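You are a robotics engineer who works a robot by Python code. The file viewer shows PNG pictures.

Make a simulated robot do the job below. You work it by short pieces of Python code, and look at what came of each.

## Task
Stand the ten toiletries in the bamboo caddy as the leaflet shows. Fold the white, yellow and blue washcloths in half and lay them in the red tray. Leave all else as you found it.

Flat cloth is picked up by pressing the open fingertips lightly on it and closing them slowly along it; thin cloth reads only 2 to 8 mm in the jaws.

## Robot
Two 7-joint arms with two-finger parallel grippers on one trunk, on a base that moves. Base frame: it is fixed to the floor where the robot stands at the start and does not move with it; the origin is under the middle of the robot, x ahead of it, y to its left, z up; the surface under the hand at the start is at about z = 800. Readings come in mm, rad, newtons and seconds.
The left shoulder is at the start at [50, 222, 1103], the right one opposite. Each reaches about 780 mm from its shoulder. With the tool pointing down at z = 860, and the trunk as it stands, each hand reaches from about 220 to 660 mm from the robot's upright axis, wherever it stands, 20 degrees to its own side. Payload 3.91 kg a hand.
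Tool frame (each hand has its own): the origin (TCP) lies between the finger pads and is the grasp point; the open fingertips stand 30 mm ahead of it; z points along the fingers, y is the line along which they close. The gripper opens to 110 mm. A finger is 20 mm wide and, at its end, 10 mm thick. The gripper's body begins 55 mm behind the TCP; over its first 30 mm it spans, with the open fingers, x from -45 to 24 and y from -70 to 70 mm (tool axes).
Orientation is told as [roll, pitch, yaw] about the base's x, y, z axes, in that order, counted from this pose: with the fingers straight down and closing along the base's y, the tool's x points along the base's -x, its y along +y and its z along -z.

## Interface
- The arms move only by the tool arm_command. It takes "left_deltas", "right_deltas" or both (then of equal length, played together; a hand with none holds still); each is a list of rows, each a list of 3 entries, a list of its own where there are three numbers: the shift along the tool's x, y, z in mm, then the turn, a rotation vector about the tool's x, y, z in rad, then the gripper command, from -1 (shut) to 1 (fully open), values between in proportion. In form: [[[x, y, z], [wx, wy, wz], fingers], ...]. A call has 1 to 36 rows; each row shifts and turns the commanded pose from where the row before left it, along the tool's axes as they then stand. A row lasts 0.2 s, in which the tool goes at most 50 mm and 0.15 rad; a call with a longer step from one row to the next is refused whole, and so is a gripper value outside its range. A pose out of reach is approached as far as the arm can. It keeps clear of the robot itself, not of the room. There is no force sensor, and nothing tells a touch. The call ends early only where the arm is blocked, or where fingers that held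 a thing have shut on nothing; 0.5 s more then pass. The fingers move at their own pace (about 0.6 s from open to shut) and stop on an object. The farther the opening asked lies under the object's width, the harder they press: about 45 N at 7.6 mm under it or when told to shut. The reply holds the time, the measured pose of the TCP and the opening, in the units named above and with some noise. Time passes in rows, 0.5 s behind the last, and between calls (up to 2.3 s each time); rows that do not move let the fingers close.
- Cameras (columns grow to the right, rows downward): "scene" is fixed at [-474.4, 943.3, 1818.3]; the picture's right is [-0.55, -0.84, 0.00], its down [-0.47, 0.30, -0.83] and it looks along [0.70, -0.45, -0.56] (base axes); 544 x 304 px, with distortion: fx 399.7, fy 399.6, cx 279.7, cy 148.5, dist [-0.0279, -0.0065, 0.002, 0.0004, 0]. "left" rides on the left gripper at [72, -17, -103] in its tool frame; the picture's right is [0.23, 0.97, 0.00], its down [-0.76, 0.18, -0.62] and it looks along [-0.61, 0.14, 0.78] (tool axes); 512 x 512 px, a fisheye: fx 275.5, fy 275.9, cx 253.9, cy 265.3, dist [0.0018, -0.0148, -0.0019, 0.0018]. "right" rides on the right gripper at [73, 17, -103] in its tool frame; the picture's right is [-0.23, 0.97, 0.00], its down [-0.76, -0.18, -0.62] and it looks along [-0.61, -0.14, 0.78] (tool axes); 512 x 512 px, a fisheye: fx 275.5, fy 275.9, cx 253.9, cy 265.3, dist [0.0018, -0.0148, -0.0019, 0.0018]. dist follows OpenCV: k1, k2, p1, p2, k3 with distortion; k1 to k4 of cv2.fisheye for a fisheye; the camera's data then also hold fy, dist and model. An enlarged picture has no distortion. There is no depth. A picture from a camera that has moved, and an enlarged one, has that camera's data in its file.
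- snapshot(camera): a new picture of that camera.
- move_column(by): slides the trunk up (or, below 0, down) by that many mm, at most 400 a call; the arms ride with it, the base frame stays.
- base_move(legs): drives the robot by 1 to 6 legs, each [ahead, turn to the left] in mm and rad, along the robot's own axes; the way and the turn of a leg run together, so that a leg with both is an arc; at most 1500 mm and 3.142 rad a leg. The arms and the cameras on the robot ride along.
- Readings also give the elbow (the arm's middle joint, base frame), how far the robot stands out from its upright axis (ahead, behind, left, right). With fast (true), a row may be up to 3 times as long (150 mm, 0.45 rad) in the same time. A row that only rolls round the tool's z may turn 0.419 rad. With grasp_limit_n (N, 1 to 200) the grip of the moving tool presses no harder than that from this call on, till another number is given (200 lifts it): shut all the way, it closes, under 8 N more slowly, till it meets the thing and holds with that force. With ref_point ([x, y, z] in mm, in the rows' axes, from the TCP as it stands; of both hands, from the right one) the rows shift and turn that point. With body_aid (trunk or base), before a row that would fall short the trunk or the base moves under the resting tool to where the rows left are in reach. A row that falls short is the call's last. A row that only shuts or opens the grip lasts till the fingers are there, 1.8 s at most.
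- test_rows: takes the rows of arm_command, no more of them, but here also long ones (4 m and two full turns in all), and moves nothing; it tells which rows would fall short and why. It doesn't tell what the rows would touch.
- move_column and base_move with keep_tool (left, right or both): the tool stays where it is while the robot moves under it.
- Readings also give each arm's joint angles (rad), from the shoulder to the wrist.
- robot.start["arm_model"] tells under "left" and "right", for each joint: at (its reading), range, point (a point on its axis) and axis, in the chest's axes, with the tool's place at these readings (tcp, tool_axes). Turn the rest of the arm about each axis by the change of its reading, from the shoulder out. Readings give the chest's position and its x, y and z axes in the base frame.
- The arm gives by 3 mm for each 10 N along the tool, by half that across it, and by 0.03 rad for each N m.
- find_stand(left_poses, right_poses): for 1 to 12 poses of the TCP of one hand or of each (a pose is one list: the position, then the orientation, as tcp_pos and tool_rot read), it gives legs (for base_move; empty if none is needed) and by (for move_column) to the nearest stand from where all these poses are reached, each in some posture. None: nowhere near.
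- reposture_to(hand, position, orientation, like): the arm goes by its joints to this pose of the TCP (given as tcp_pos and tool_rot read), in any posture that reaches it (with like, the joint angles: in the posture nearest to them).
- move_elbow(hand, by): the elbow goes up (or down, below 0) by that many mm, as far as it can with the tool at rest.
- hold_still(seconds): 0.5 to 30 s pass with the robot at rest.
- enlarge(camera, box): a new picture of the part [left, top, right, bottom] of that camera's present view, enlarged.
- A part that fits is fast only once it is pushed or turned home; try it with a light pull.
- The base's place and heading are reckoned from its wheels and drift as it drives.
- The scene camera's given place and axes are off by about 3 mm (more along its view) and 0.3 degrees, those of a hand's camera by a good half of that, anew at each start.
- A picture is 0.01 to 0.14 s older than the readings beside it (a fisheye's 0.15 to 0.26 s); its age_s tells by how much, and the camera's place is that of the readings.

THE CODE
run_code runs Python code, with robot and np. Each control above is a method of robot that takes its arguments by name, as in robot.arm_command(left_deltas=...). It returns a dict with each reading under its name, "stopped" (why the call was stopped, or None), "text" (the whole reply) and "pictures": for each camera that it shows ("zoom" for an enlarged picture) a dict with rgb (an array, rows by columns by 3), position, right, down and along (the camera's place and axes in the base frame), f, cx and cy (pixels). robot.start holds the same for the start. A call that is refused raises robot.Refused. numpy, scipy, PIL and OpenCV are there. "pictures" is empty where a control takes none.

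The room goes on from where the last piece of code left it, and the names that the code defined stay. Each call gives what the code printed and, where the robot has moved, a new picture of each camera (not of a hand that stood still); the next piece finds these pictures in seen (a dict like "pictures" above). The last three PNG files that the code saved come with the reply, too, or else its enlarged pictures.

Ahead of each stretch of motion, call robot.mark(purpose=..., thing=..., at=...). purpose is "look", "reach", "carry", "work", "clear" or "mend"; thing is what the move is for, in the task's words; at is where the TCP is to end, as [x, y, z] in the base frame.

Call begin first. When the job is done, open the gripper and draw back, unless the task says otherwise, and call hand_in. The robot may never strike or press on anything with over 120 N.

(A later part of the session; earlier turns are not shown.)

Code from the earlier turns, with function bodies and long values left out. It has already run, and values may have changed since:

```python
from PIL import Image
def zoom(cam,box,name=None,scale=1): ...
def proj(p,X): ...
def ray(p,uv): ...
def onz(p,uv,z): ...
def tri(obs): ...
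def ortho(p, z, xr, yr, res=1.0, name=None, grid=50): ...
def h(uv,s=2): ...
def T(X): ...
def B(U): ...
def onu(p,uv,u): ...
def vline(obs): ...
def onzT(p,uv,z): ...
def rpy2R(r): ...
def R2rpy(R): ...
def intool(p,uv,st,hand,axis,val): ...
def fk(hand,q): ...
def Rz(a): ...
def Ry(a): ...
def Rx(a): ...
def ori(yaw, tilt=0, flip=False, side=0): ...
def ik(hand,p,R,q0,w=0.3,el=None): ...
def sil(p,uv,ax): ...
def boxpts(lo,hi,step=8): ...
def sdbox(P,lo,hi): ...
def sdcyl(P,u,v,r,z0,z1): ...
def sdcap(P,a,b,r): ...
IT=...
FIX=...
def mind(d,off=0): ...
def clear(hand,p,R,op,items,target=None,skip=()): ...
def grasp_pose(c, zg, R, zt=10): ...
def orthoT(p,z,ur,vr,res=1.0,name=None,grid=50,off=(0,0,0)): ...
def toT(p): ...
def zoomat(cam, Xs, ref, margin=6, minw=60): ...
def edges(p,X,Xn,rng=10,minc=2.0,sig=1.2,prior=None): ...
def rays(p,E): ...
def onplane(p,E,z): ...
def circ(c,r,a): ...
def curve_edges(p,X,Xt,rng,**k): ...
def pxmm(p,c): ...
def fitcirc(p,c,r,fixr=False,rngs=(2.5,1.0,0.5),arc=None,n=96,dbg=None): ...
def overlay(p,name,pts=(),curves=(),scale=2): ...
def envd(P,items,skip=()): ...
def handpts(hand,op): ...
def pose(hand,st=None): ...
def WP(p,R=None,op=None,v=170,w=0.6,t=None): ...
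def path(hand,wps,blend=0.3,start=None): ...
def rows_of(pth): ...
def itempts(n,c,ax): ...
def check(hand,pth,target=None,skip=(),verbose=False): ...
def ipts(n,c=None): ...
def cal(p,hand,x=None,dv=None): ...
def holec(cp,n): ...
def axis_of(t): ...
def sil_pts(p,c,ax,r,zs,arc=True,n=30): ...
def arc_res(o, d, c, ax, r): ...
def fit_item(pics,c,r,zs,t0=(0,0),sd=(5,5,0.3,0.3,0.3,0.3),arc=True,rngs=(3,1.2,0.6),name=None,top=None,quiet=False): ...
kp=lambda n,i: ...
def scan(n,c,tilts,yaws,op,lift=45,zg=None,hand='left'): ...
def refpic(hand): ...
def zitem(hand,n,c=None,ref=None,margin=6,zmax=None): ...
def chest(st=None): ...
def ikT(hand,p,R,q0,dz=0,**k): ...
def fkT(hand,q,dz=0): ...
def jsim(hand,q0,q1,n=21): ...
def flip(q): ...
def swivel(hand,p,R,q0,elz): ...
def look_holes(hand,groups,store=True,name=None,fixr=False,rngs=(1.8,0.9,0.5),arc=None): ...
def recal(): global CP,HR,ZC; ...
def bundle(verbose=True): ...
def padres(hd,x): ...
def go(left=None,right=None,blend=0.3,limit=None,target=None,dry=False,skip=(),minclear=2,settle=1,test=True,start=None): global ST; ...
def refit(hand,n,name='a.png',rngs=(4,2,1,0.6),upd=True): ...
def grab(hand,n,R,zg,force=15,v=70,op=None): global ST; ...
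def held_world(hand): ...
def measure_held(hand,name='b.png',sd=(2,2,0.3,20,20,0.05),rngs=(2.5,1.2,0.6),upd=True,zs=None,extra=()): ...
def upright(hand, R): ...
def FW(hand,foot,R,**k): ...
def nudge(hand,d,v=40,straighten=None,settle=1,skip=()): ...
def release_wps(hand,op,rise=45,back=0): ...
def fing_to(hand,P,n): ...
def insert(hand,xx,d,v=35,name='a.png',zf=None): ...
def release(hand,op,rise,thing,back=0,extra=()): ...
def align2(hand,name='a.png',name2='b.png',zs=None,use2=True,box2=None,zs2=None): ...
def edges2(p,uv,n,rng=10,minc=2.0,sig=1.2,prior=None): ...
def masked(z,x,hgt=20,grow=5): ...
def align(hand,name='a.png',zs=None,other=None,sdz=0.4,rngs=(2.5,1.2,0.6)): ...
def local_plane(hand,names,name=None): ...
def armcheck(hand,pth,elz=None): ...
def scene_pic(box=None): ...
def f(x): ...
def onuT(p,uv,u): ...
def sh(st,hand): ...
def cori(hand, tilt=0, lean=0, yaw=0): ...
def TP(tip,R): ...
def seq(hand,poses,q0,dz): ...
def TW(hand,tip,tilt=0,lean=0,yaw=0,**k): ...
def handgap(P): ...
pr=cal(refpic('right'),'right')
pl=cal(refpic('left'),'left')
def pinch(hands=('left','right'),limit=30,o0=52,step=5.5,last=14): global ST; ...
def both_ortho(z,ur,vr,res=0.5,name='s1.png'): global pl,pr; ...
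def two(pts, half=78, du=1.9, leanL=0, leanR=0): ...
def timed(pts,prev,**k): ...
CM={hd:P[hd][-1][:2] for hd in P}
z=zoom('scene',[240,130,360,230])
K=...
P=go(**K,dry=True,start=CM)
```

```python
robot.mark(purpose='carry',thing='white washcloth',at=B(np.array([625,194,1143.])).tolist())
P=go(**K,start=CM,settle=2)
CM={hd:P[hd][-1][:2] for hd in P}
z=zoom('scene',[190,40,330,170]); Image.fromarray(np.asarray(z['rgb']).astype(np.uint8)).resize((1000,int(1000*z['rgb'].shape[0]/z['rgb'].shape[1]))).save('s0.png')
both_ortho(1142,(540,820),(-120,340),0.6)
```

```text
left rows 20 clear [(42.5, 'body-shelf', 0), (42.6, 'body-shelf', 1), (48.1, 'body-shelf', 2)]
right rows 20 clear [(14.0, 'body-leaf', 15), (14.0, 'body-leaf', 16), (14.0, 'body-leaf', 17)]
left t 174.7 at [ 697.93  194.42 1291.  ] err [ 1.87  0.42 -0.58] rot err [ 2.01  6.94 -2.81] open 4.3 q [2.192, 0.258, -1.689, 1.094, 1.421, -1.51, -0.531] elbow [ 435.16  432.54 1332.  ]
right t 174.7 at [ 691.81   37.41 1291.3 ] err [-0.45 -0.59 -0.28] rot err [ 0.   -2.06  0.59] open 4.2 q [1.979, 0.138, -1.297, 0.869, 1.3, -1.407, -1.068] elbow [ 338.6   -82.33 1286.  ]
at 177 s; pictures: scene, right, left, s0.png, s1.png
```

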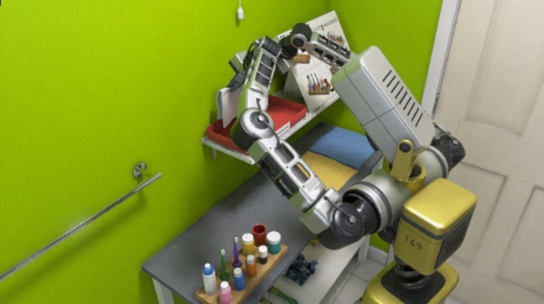

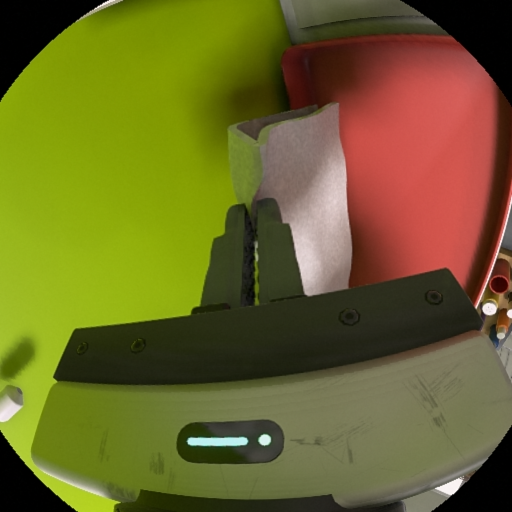

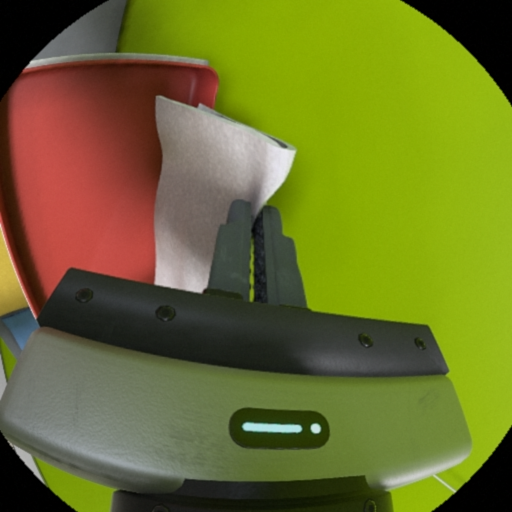

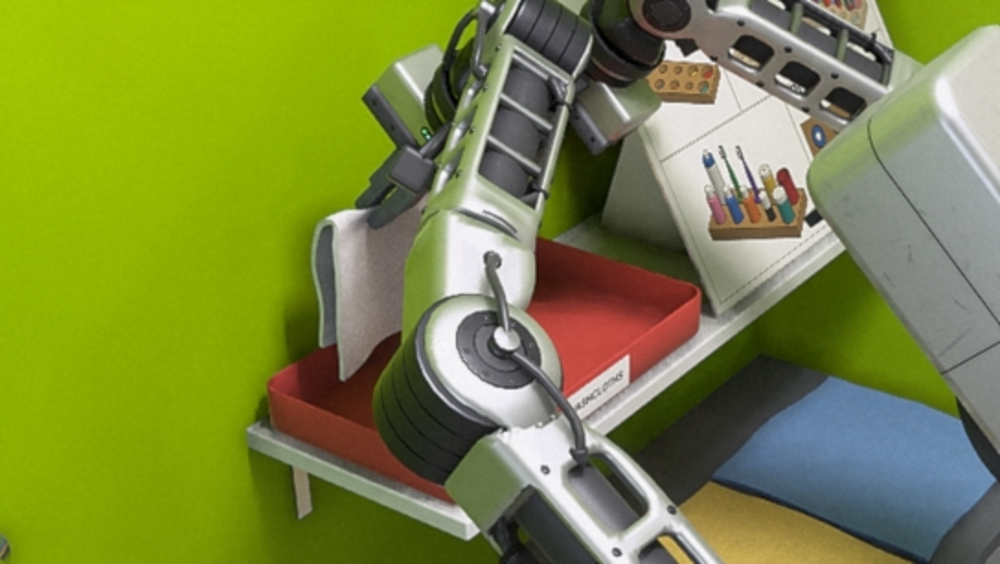

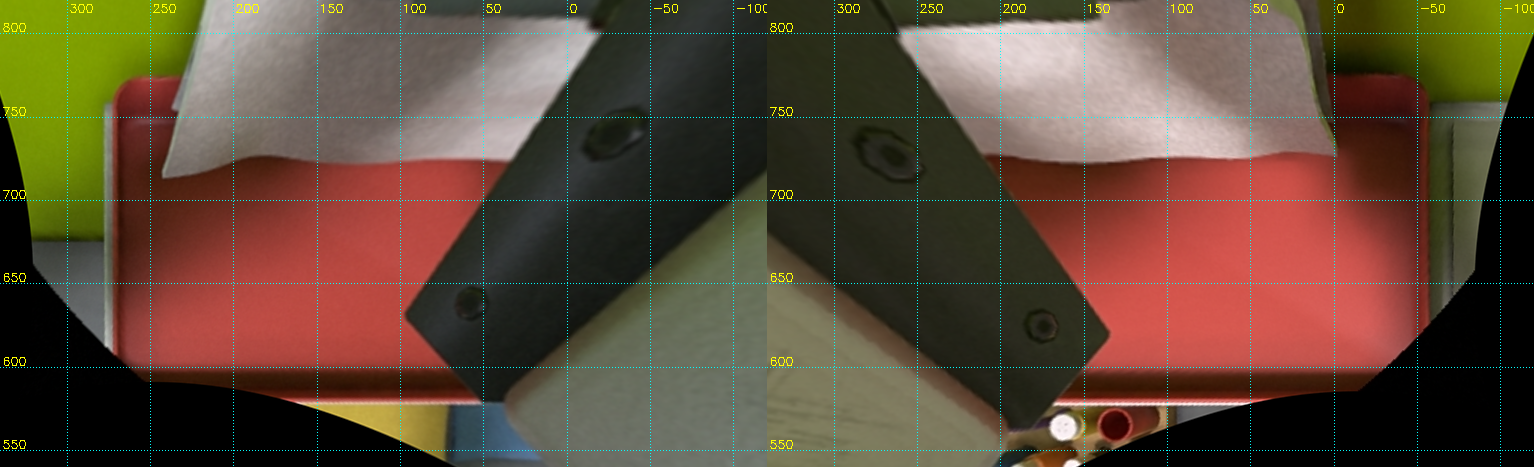

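```python
FIX.pop('tray',None)
FIX.update(tfloor=([579,-58,1100],[776,274,1105.5]),tfront=([579,-58,1100],[584,274,1143]),tback=([771,-58,1100],[776,274,1143]),tleft=([579,269,1100],[776,274,1143]),tright=([579,-58,1100],[776,-53,1143]))
FIX['leaf']=([578,-483,1100],[790,-75,1420])
def laypts(dz=0,vc=113,uf=640):
    return [(731,vc,1240+dz,42,70),(731,vc,1222+dz,41,50),(708,vc,1206+dz,39,60),(672,vc,1164+dz,36,80),(650,vc,1131+dz,33,70),(uf,vc,1120+dz,32,40)]
K=timed(laypts(),(715,116,1270,44))
P=go(**K,dry=True,start=CM)
for hd in P: print(armcheck(hd,P[hd]))
for hd in P: print(clear(hd,P[hd][-1][0],P[hd][-1][1],22,IT),clear(hd,P[hd][-1][0],P[hd][-1][1],22,IT,skip=('tfloor',)))
# where do the flaps' lower corners hang?
pz=scene_pic([190,40,330,170]); 
print(pz['rgb'].shape)
s=pz['rgb'].shape[1]/1000
print('front flap',tri([(pz,(341*s,381*s)),(pl,(157,96))]))
print('back flap',tri([(pz,(320*s,346*s)),(pl,(199,104))]))
```

```text
left rows 18 clear [(8.4, 'fing-tfloor', 17), (8.4, 'fing-tfloor', 18), (10.2, 'fing-tfloor', 16)]
right rows 18 clear [(8.0, 'body-leaf', 4), (8.0, 'body-leaf', 5), (8.0, 'body-leaf', 6)]
every row is in reach
166wall 156wall 143wall 147wall 161wall 158tfro 147tfro 135tfro 127tfro 126tfro 126tfro elbow [ 457.29  471.06 1289.51] q [ 2.05  0.41 -1.73  1.58  1.46 -1.5  -0.16]
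62leaf 57leaf 52leaf 51leaf 54leaf 59leaf 64leaf 68leaf 72leaf 73leaf 73leaf elbow [ 324.44 -157.5  1220.54] q [ 1.76  0.4  -1.37  1.45  1.31 -1.48 -0.77]
(2.5236473549464336, 'fing-tfloor') (4.0236473549464336, 'fing-shelf')
(2.5236473549464336, 'fing-tfloor') (4.0236473549464336, 'fing-shelf')
(307, 544, 3)
front flap (array([ 709.65,  244.45, 1156.74]), [1.053209309687132, 1.0532093096870774])
back flap (array([ 732.88,  241.17, 1178.33]), [0.3640555703970388, 0.36405557039692066])
at 177 s; pictures: scene, 501_zoom.png
```

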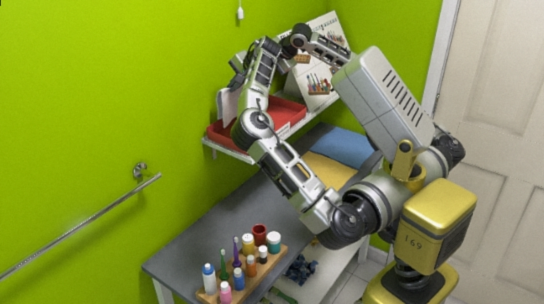

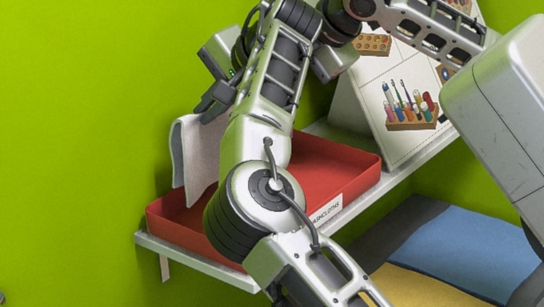

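```python
def laypts(dz=0,vc=116,uf=638,ub=740):
    return [(ub,vc,1242+dz,43,70),(ub,vc,1222+dz,42,50),(ub-25,vc,1206+dz,40,60),(ub-62,vc,1165+dz,36,80),(uf+12,vc,1132+dz,33,70),(uf,vc,1121+dz,32,40)]
K=timed(laypts(),(715,116,1270,44))
P=go(**K,start=CM,settle=1)
CM={hd:P[hd][-1][:2] for hd in P}
z=zoom('scene',[190,70,330,170]); Image.fromarray(np.asarray(z['rgb']).astype(np.uint8)).resize((1000,int(1000*z['rgb'].shape[0]/z['rgb'].shape[1]))).save('s0.png')
both_ortho(1114,(540,820),(-120,340),0.6)
```

```text
left rows 19 clear [(9.4, 'fing-tfloor', 18), (9.4, 'fing-tfloor', 19), (11.1, 'fing-tfloor', 17)]
right rows 19 clear [(9.4, 'fing-tfloor', 18), (9.4, 'fing-tfloor', 19), (11.0, 'body-leaf', 0)]
left t 180.8 at [ 624.75  194.22 1146.5 ] err [0.74 0.22 0.06] rot err [ 0.01 -3.49  4.19] open 4.2 q [2.058, 0.415, -1.742, 1.599, 1.459, -1.501, -0.157] elbow [ 456.01  473.75 1292.  ]
right t 180.8 at [ 619.09   37.56 1146.5 ] err [-1.11 -0.44  0.06] rot err [ 2.   -6.49  0.59] open 4.2 q [1.765, 0.407, -1.37, 1.475, 1.307, -1.477, -0.752] elbow [ 323.07 -159.04 1222.  ]
at 181 s; pictures: scene, right, left, s0.png, s1.png
```

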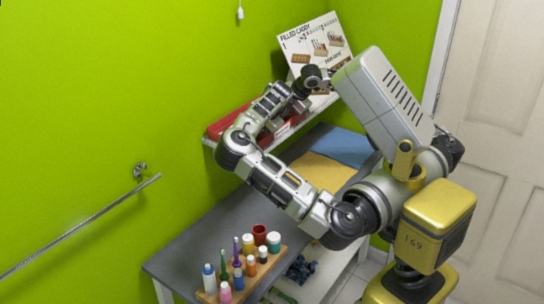

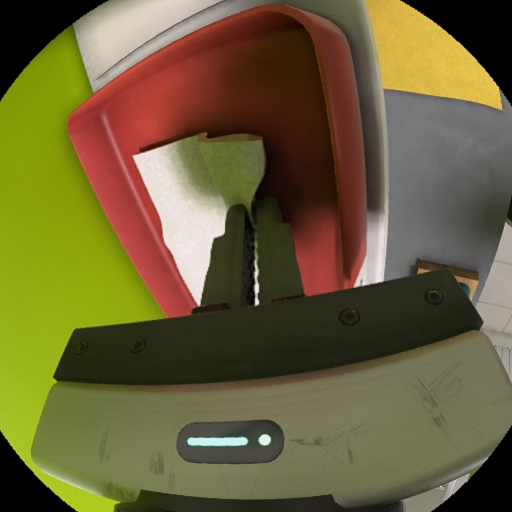

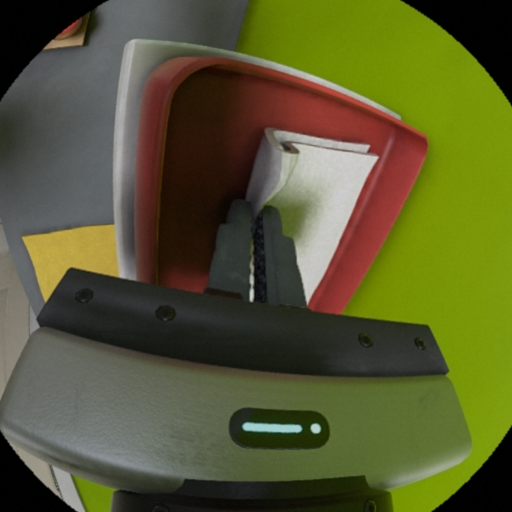

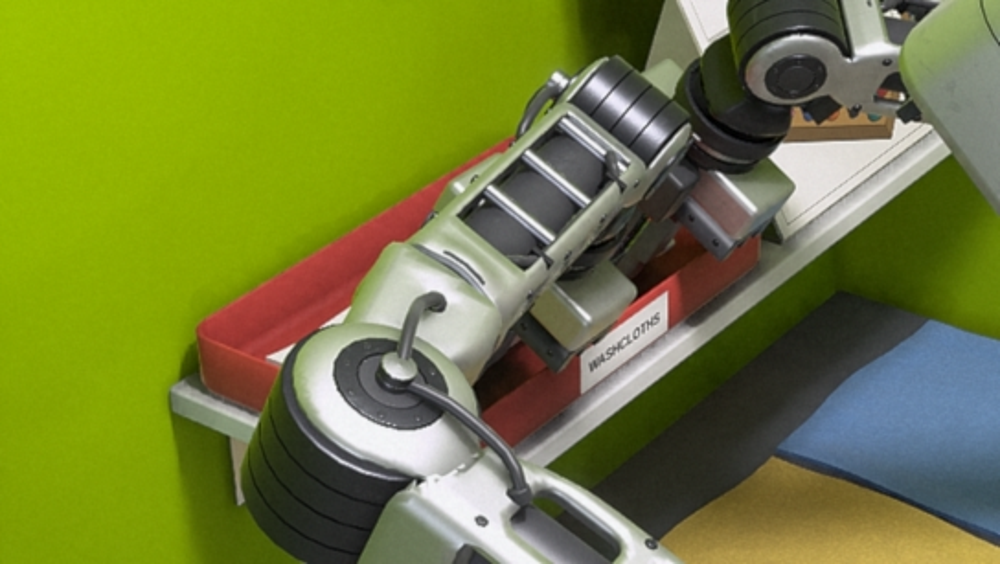

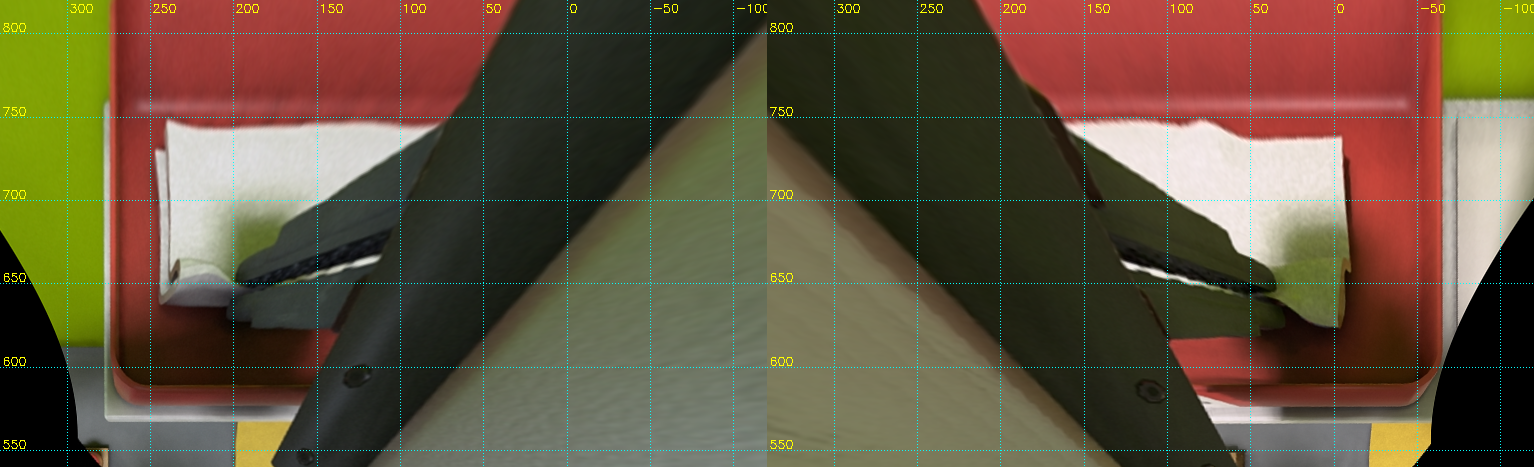

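```python
a=zoom('left',[220,90,390,260]); b=zoom('right',[120,90,290,260])
Image.fromarray(np.hstack([np.asarray(a['rgb']),np.asarray(b['rgb'])]).astype(np.uint8)).resize((1536,768),Image.BICUBIC).save('s0.png')
```

```text
at 181 s; pictures: s0.png
```

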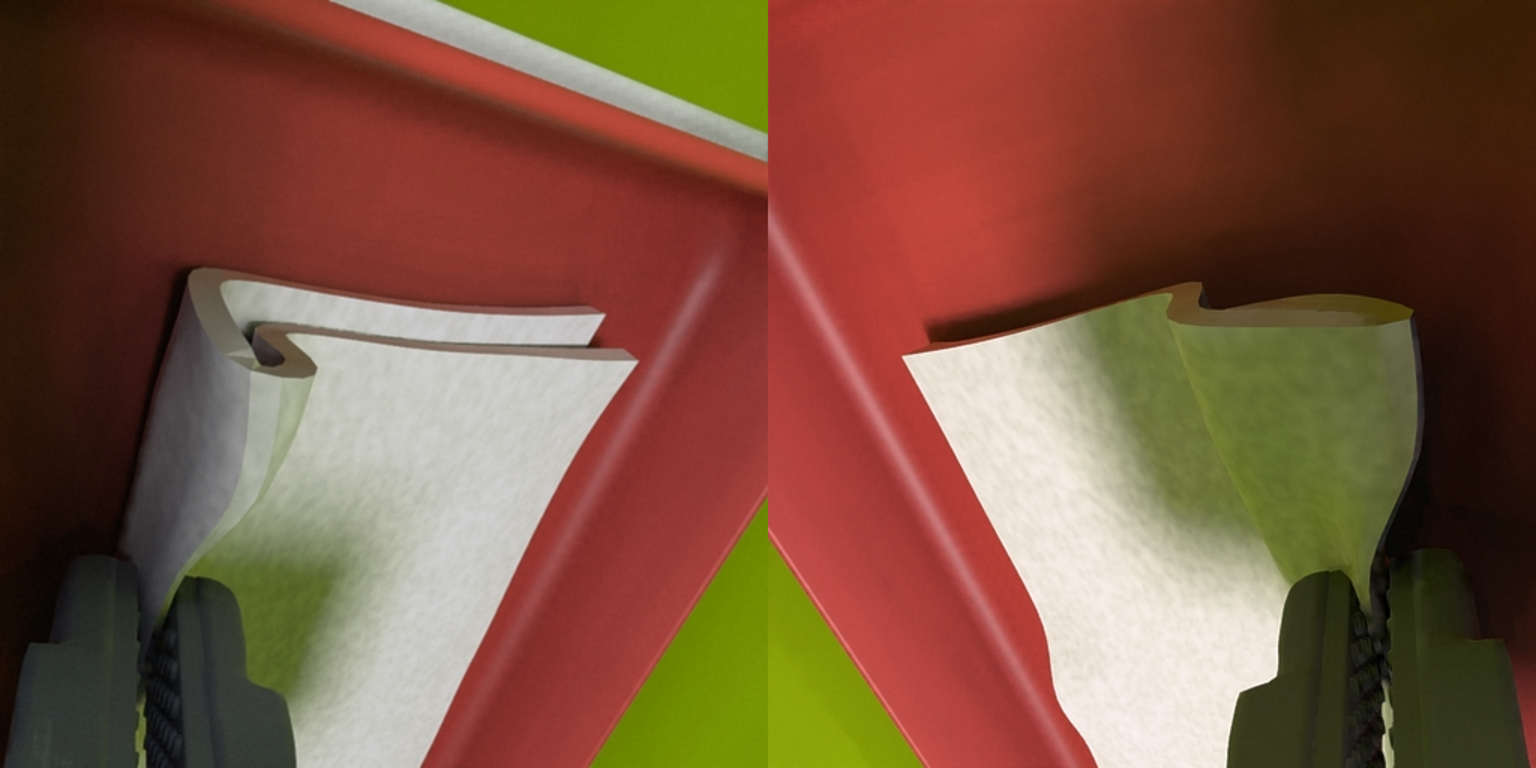

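```python
K=timed([(626,116,1123,25,25)],(638,116,1121,32))
d=cori('left',25)[:,2]
K2=timed([(626,116,1123,25,25),(626-45*d[0],116,1123-45*d[2],25,70),(570,112,1215,25,130)],(626,116,1123,25))
for hd in K2:
    K2[hd][0].update(op=20,t=0.5); K2[hd][2].update(op=52)
P=go(**{hd:K[hd]+K2[hd] for hd in K},start=CM,dry=True)
print(clear('left',*P['left'][5][:2],20,IT,skip=('tfloor','shelf')))
```

```text
left rows 14 clear [(6.4, 'fing-tfront', 7), (6.6, 'fing-tfront', 6), (7.9, 'fing-tfront', 5)]
right rows 14 clear [(2.9, 'fing-tfront', 6), (3.8, 'fing-tfront', 7), (4.7, 'fing-tfront', 5)]
every row is in reach
(6.785364498020749, 'fing-tfront')
at 181 s; pictures: scene
```

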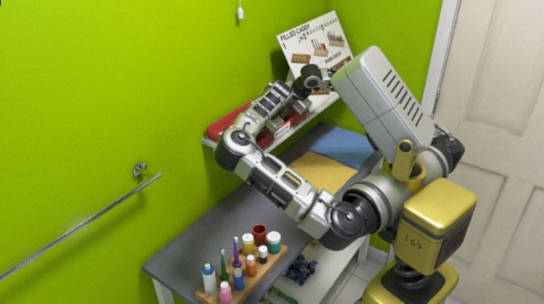

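```python
def finish(prev,uf=627,z=1123,vc=116,tl=22,start=None,half=78,last=None):
    K=timed([(uf,vc,z,tl,25)],prev,du=0,half=half)
    robot.mark(purpose='carry',thing=CLOTH,at=B(np.array([uf-11,vc+half,z+28.])).tolist())
    P=go(**K,start=start,settle=0)
    C={hd:P[hd][-1][:2] for hd in P}
    d=cori('left',tl)[:,2]
    last=last or (565,vc-4,1215,tl,130)
    K2=timed([(uf,vc,z,tl,25),(uf-42*d[0],vc,z-42*d[2],tl,70),last],(uf,vc,z,tl),du=0,half=half)
    for hd in K2:
        K2[hd][0].update(op=20,t=0.6); K2[hd][2].update(op=52)
    robot.mark(purpose='clear',thing=CLOTH,at=B(np.array([last[0]-11,last[1]+half,last[2]+28.])).tolist())
    return go(**K2,start=C,settle=2)
CLOTH='white washcloth'
P=finish((638,116,1121,32),start=CM)
both_ortho(1114,(540,820),(-120,340),0.6)
```

```text
left rows 4 clear [(9.4, 'fing-tfloor', 0), (9.8, 'fing-tfloor', 1), (11.0, 'fing-tfloor', 2)]
right rows 4 clear [(9.4, 'fing-tfloor', 0), (9.8, 'fing-tfloor', 1), (11.0, 'body-leaf', 3)]
left t 182.2 at [ 616.45  194.2  1150.5 ] err [ 0.68  0.2  -0.32] rot err [2.   1.97 1.19] open 4.2 q [2.033, 0.391, -1.686, 1.475, 1.62, -1.581, -0.265] elbow [ 458.43  466.32 1288.  ]
right t 182.2 at [ 615.36   37.65 1151.5 ] err [-0.4  -0.35  0.68] rot err [-0.   -2.03 -1.41] open 4.2 q [1.792, 0.321, -1.354, 1.29, 1.436, -1.614, -0.852] elbow [ 334.19 -136.56 1232.  ]
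left rows 13 clear [(7.4, 'fing-tfront', 4), (8.3, 'fing-tfront', 5), (8.4, 'fing-tfront', 3)]
right rows 13 clear [(7.4, 'fing-tfront', 4), (8.3, 'fing-tfront', 5), (8.4, 'fing-tfront', 3)]
left t 185.7 at [ 555.11  190.24 1242.8 ] err [ 1.35  0.24 -0.02] rot err [ 0.   -2.03  2.19] open 51.8 q [2.213, 0.351, -1.576, 1.471, 1.773, -1.765, -0.213] elbow [ 432.81  461.47 1334.  ]
right t 185.7 at [ 552.6    33.09 1242.6 ] err [-1.16 -0.91 -0.22] rot err [ 2.   -5.03 -0.41] open 51.8 q [1.965, 0.389, -1.267, 1.393, 1.581, -1.799, -0.785] elbow [ 308.02 -150.88 1277.  ]
at 186 s; pictures: scene, right, left, s1.png
```

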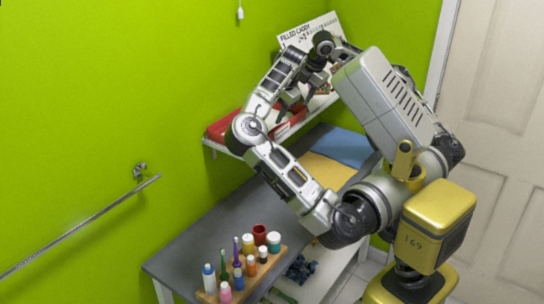

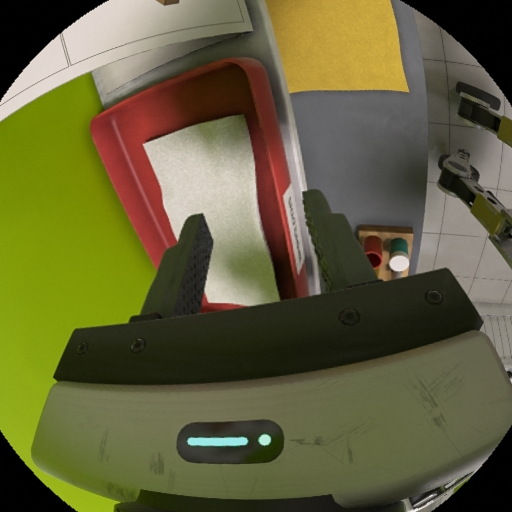

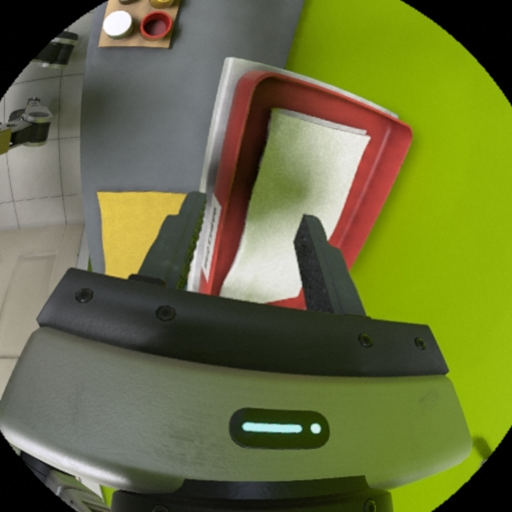

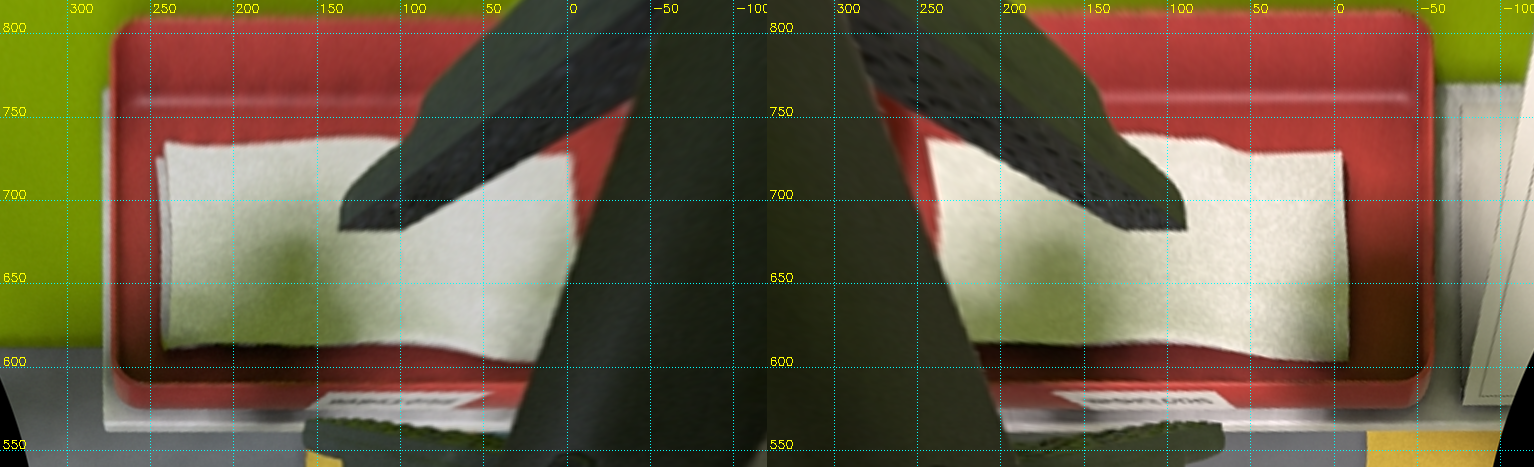

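```python
def cornerzoom(X,cams=('left','right'),w=30):
    ims=[];ps_=[]
    for c in cams:
        ref=refpic(c); p=cal(zoomat(c,[X],ref,minw=w*2),c); ps_.append(p); ims.append(np.asarray(p['rgb']))
    return ps_,np.hstack(ims).astype(np.uint8)
pa,ia=cornerzoom([735,241,1114]); pb,ib=cornerzoom([728,-4,1114])
Image.fromarray(np.vstack([ia,ib])).save('s0.png')
p2=scene_pic([270,115,400,215])
a=ortho(p2,805,(380,720),(-520,60),0.5,'s1.png')
b=ortho(pl,805,(380,720),(-300,60),0.5); c=ortho(pr,805,(380,720),(-300,60),0.5)
Image.fromarray(np.hstack([b,c])).save('s2.png')
```

```text
at 186 s; pictures: s0.png, s1.png, s2.png
```

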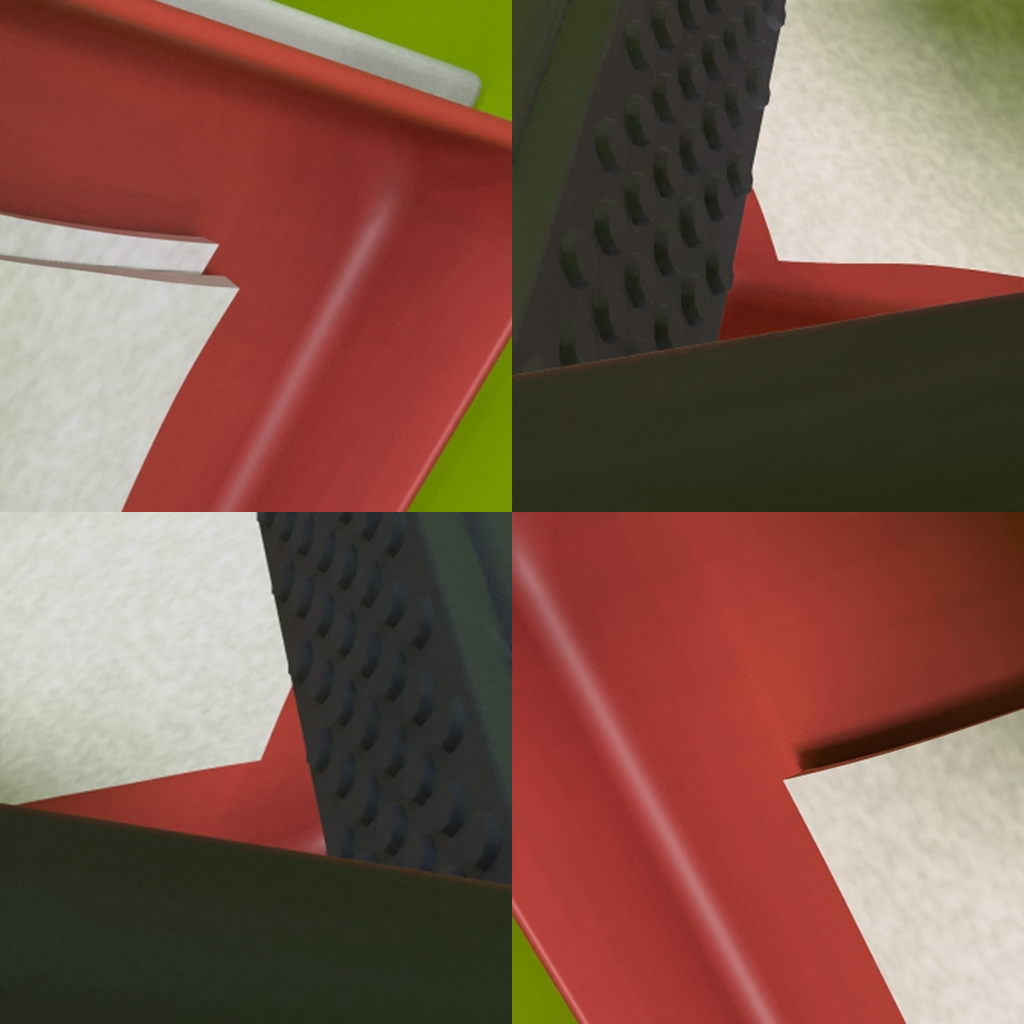

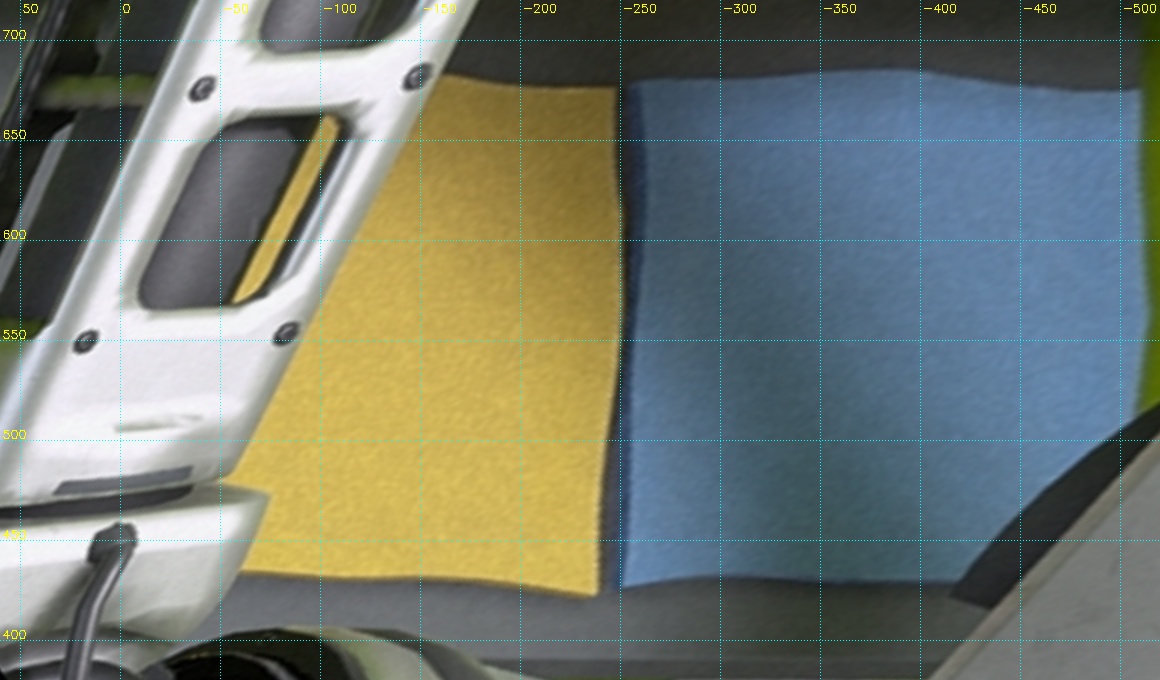

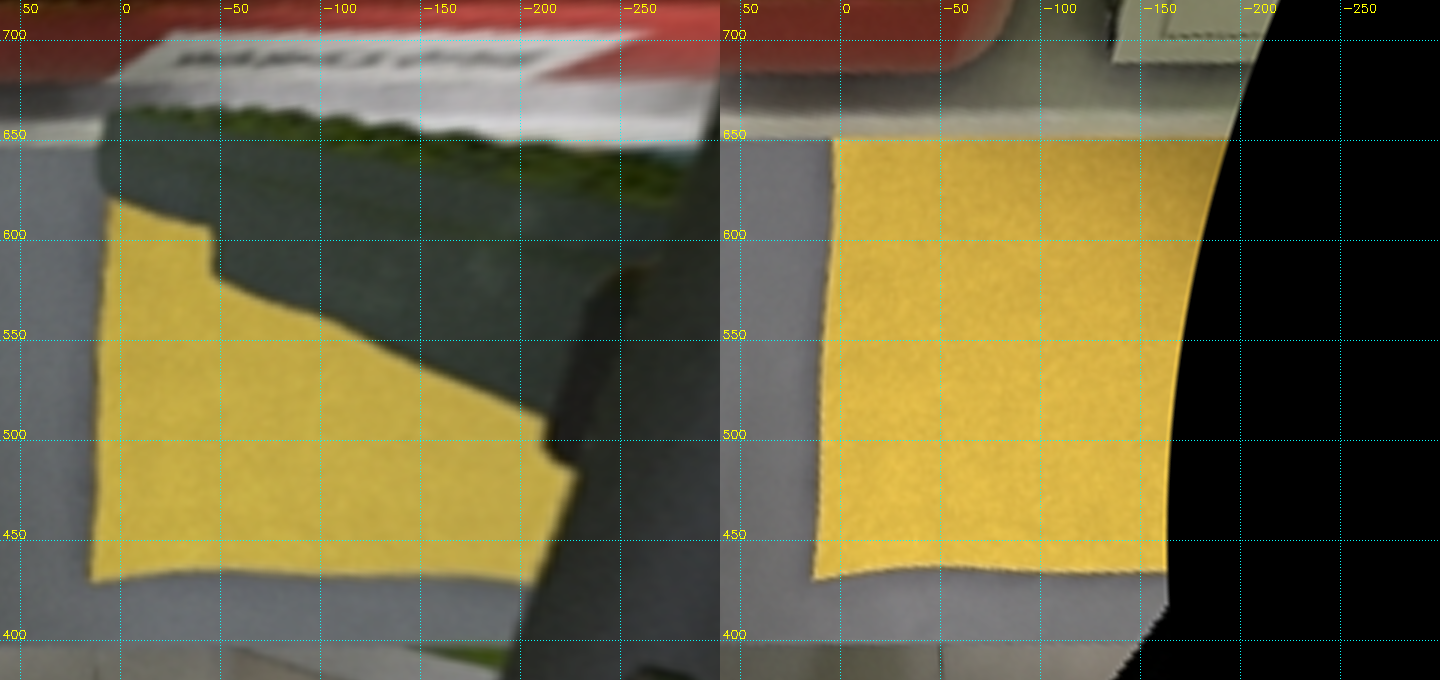

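```python
print(tri([(pa[0],(239,288)),(pa[1],(779-512,260))]),tri([(pb[0],(262,760-512)),(pb[1],(784-512,779-512))]))
def approach(uL,vL,uR,vR,zt,lean=18,first=True):
    L=[TW('left',(490,175,1190),20,5,v=170),TW('left',(480,90,1020),12,12,v=210),TW('left',(488,vL+15,885),3,lean,v=200),TW('left',(505,vL,838),0,lean,v=160),TW('left',(532,vL,zt+16),0,lean,v=110),TW('left',(uL,vL,zt+11),0,lean,v=80)]
    Rr=[TW('right',(490,10,1190),20,v=170),TW('right',(480,-80,1020),12,v=210),TW('right',(485,vR+12,885),3,v=200),TW('right',(502,vR,838),0,v=160),TW('right',(530,vR,zt+14),0,v=110),TW('right',(uR,vR,zt+9),0,v=80)]
    for a,b,t in zip(L,Rr,(0.55,0.95,0.8,0.35,0.35,0.35)):
        for w in (a,b): w.update(v=1e4,w=1e3,t=t)
    return dict(left=L,right=Rr)
K=approach(558.7,-28,555,-195,802.5)
P=go(**K,dry=True,skip=('table',))
print(handgap(P))
for hd in P: print(armcheck(hd,P[hd]))
```

```text
(array([ 732.86,  241.01, 1117.04]), [0.05015120222731909, 0.050151202227278806]) (array([ 729.5 ,   -3.96, 1113.66]), [0.4031856122218841, 0.4031856122216069])
left rows 20 clear [(16.3, 'wrist-shelf', 18), (16.6, 'wrist-shelf', 19), (16.6, 'wrist-shelf', 20)]
right rows 20 clear [(8.4, 'wrist-shelf', 19), (8.4, 'wrist-shelf', 20), (8.5, 'wrist-shelf', 18)]
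every row is in reach
[67, 69, 74, 79, 84, 88, 92, 95, 99, 102, 105, 107, 110, 111, 110, 109, 109, 109, 109, 109, 109]
222tfro 226tfro 221tfro 173tfro 126tfro 83tfro 51shel 27shel 20shel 13shel 12shel 12shel elbow [ 442.86  294.65 1094.06] q [ 1.34 -0.19 -1.73  0.75  1.63 -1.03 -0.4 ]
99leaf 113leaf 132leaf 114leaf 100leaf 85leaf 56shel 27shel 15shel 11shel 10shel 10shel elbow [ 274.34 -212.21 1096.7 ] q [ 1.3   0.65 -1.53  1.02  1.45 -1.35 -1.44]
at 186 s; pictures: scene
```

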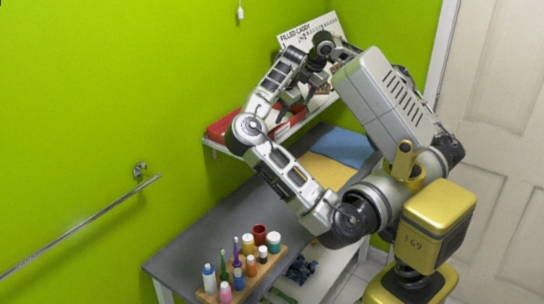

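```python
CLOTH='yellow washcloth'
K['left'].append(TW('left',(558.7,-28,804.5),0,18,v=1e4,t=0.4)); K['right'].append(TW('right',(555,-195,802.5),0,v=1e4,t=0.4))
robot.mark(purpose='reach',thing=CLOTH,at=B(np.array([558.7,-19,833.])).tolist())
P=go(**K,skip=('table',),settle=1)
CM={hd:P[hd][-1][:2] for hd in P}
both_ortho(805,(380,720),(-300,50))
```

```text
left rows 22 clear [(17.0, 'wrist-shelf', 18), (17.3, 'wrist-shelf', 17), (18.9, 'wrist-shelf', 16)]
right rows 22 clear [(9.1, 'wrist-shelf', 18), (10.3, 'wrist-shelf', 17), (12.0, 'wrist-shelf', 19)]
left t 190.2 at [556.84 -18.35 835.2 ] err [-1.86  0.38  2.17] rot err [-3.84  1.91 -3.43] open 51.8 q [1.321, -0.192, -1.724, 0.74, 1.613, -1.028, -0.415] elbow [ 441.41  294.39 1088.  ]
right t 190.2 at [ 553.75 -195.3   834.3 ] err [-1.25 -0.3   1.8 ] rot err [-3.    4.    0.59] open 51.8 q [1.304, 0.641, -1.569, 1.002, 1.471, -1.326, -1.443] elbow [ 275.39 -211.07 1097.  ]
at 190 s; pictures: scene, right, left, s1.png
```

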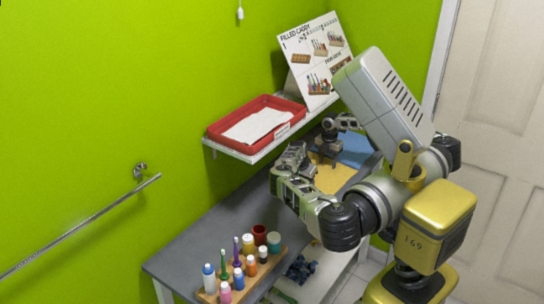

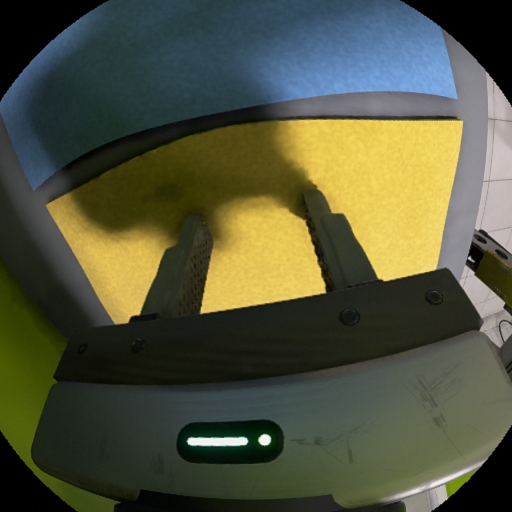

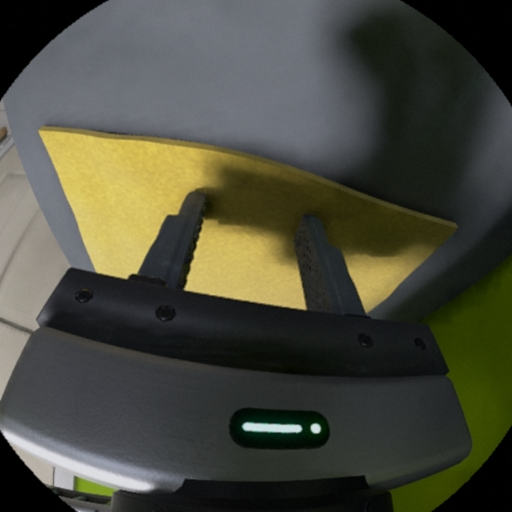

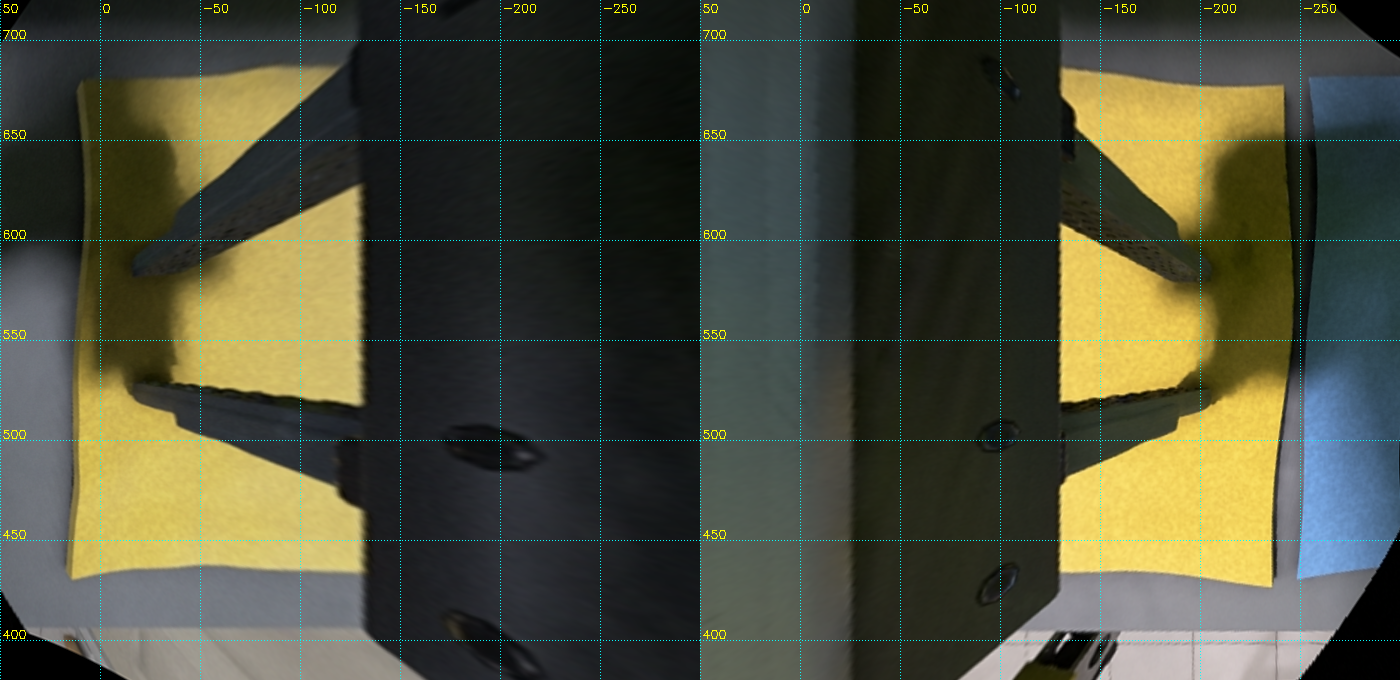

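```python
robot.mark(purpose='work',thing=CLOTH,at=B(np.array([557,-18,835.])).tolist())
pinch()
both_ortho(805,(380,720),(-300,50))
```

```text
left 194.2 None [557.55 -18.74 835.1 ] open 4.2
right 194.2 None [ 553.4  -194.84  834.1 ] open 4.3
at 194 s; pictures: scene, right, left, s1.png
```

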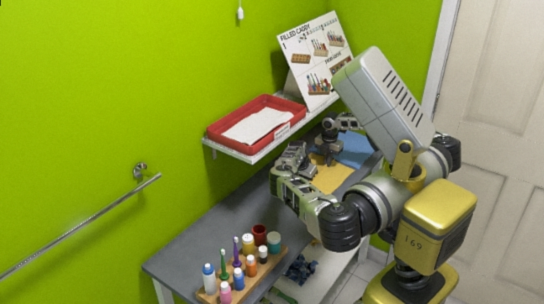

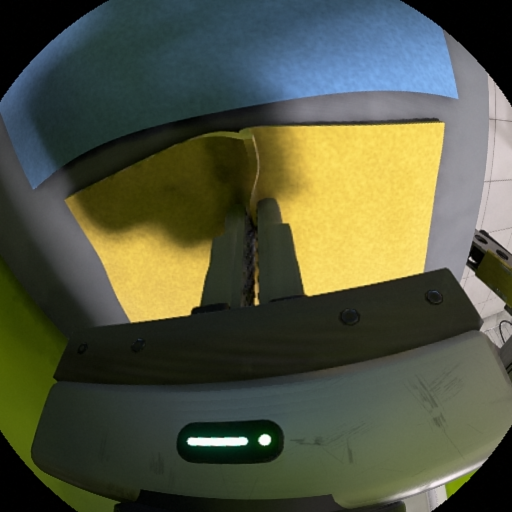

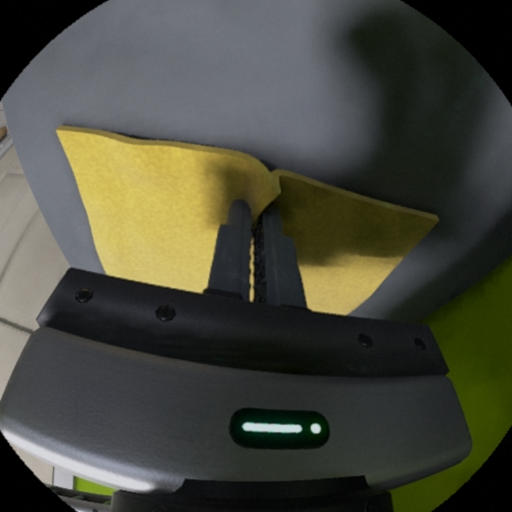

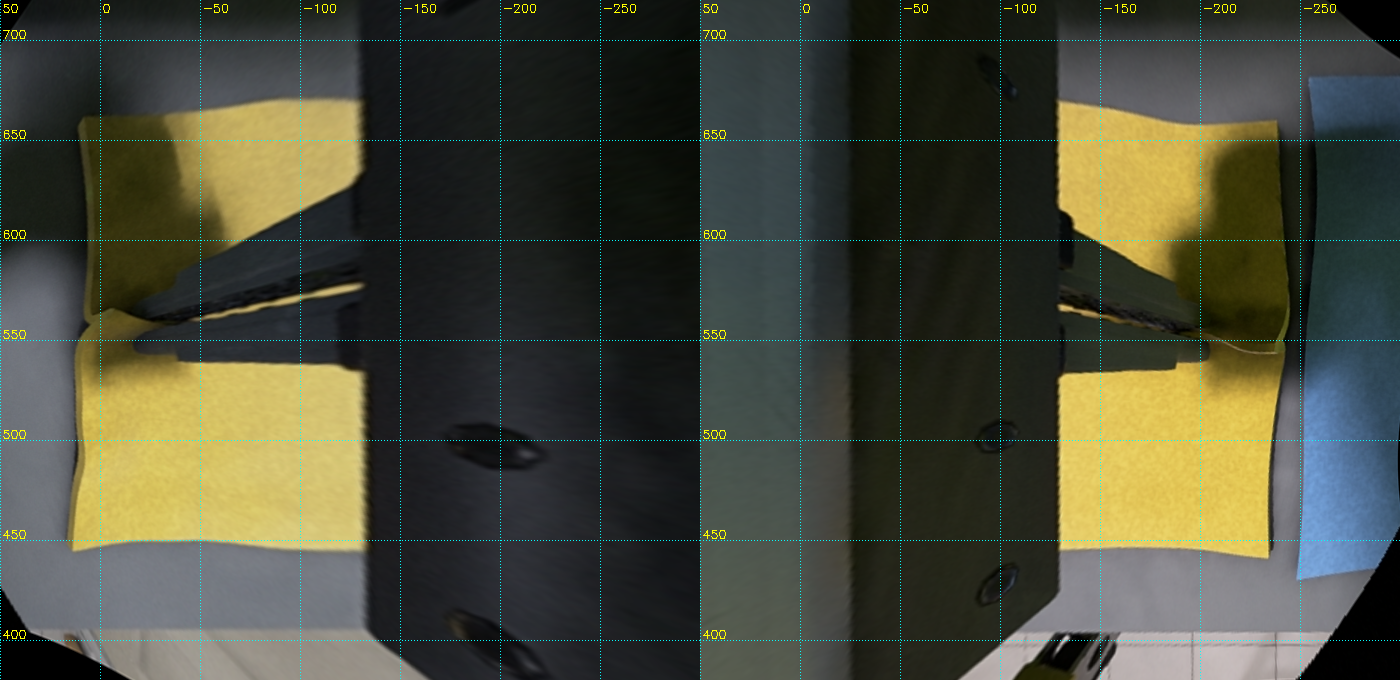

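```python
def two(pts,half=78,du=1.9,leanL=0,leanR=0,dzL=0):
    L=[];Rr=[]
    for q in pts:
        u,v,z,tl,sp=q[:5]
        L.append(TW('left',(u+du,v+half,z+dzL),tl,leanL,v=1e4,w=1e3)); Rr.append(TW('right',(u-du,v-half,z),tl,leanR,v=1e4,w=1e3))
    return L,Rr
G=dict(half=83.5,du=1.9,leanL=18,dzL=2)
K=timed([(555.5,-111.5,812,6,40),(550,-108,850,18,90),(535,-95,925,24,130),(505,-45,1000,26,150),(495,45,1100,28,180),(497,108,1220,32,190),(530,123,1288,36,170),(600,123,1300,40,160),(725,123,1275,43,130)],(556.8,-111.5,802.5,0),**G)
P=go(**K,dry=True,skip=('table',),start=CM)
for hd in P: print(armcheck(hd,P[hd]))
```

```text
left rows 29 clear [(21.9, 'wrist-shelf', 2), (23.8, 'wrist-shelf', 1), (24.7, 'wrist-shelf', 3)]
right rows 29 clear [(12.5, 'body-leaf', 25), (12.5, 'body-leaf', 26), (12.5, 'body-leaf', 27)]
every row is in reach
20shel 21shel 35shel 53shel 75tfro 96tfro 127tfro 166tfro 212tfro 257tfro 280tfro 267tfro 222wall 175wall 146wall 146wall elbow [ 447.41  493.15 1300.33] q [ 2.09  0.47 -1.5   1.21  1.47 -1.35 -0.66]
19shel 19shel 39shel 62shel 91shel 121leaf 133leaf 144leaf 160leaf 174leaf 166leaf 130leaf 96leaf 71leaf 62leaf 62leaf elbow [ 340.53  -57.29 1294.94] q [ 2.01  0.06 -1.33  0.69  1.35 -1.39 -1.15]
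at 194 s; pictures: scene
```

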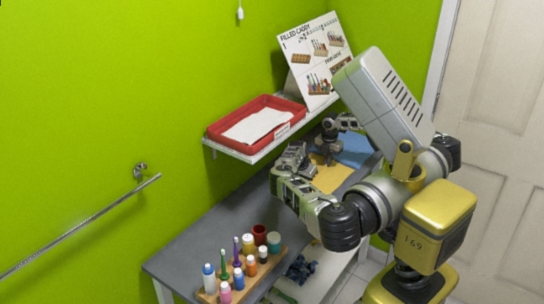

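```python
robot.mark(purpose='carry',thing=CLOTH,at=B(np.array([613,216,1161.])).tolist())
P=go(**K,skip=('table',),start=CM,settle=2)
CM={hd:P[hd][-1][:2] for hd in P}
pz=scene_pic([190,50,300,150]); Image.fromarray(np.asarray(pz['rgb']).astype(np.uint8)).resize((1088,int(1088*pz['rgb'].shape[0]/pz['rgb'].shape[1]))).save('s0.png'); print(pz['rgb'].shape)
both_ortho(1150,(540,820),(-120,340),0.6)
```

```text
left rows 30 clear [(21.9, 'wrist-shelf', 2), (23.8, 'wrist-shelf', 1), (24.7, 'wrist-shelf', 3)]
right rows 30 clear [(12.5, 'body-leaf', 25), (12.5, 'body-leaf', 26), (12.5, 'body-leaf', 27)]
left t 200.3 at [ 708.35  215.67 1297.3 ] err [ 0.9  -0.1  -0.57] rot err [ 2.54  6.98 -0.45] open 4.2 q [2.14, 0.473, -1.581, 1.204, 1.538, -1.306, -0.668] elbow [ 442.26  493.23 1310.  ]
right t 200.3 at [ 703.92   39.68 1296.5 ] err [ 1.28  0.18 -0.44] rot err [-3.99  7.5  -2.42] open 4.3 q [2.009, 0.038, -1.302, 0.668, 1.326, -1.407, -1.166] elbow [ 342.84  -52.8  1294.  ]
(307, 544, 3)
at 202 s; pictures: scene, right, left, s0.png, s1.png
```

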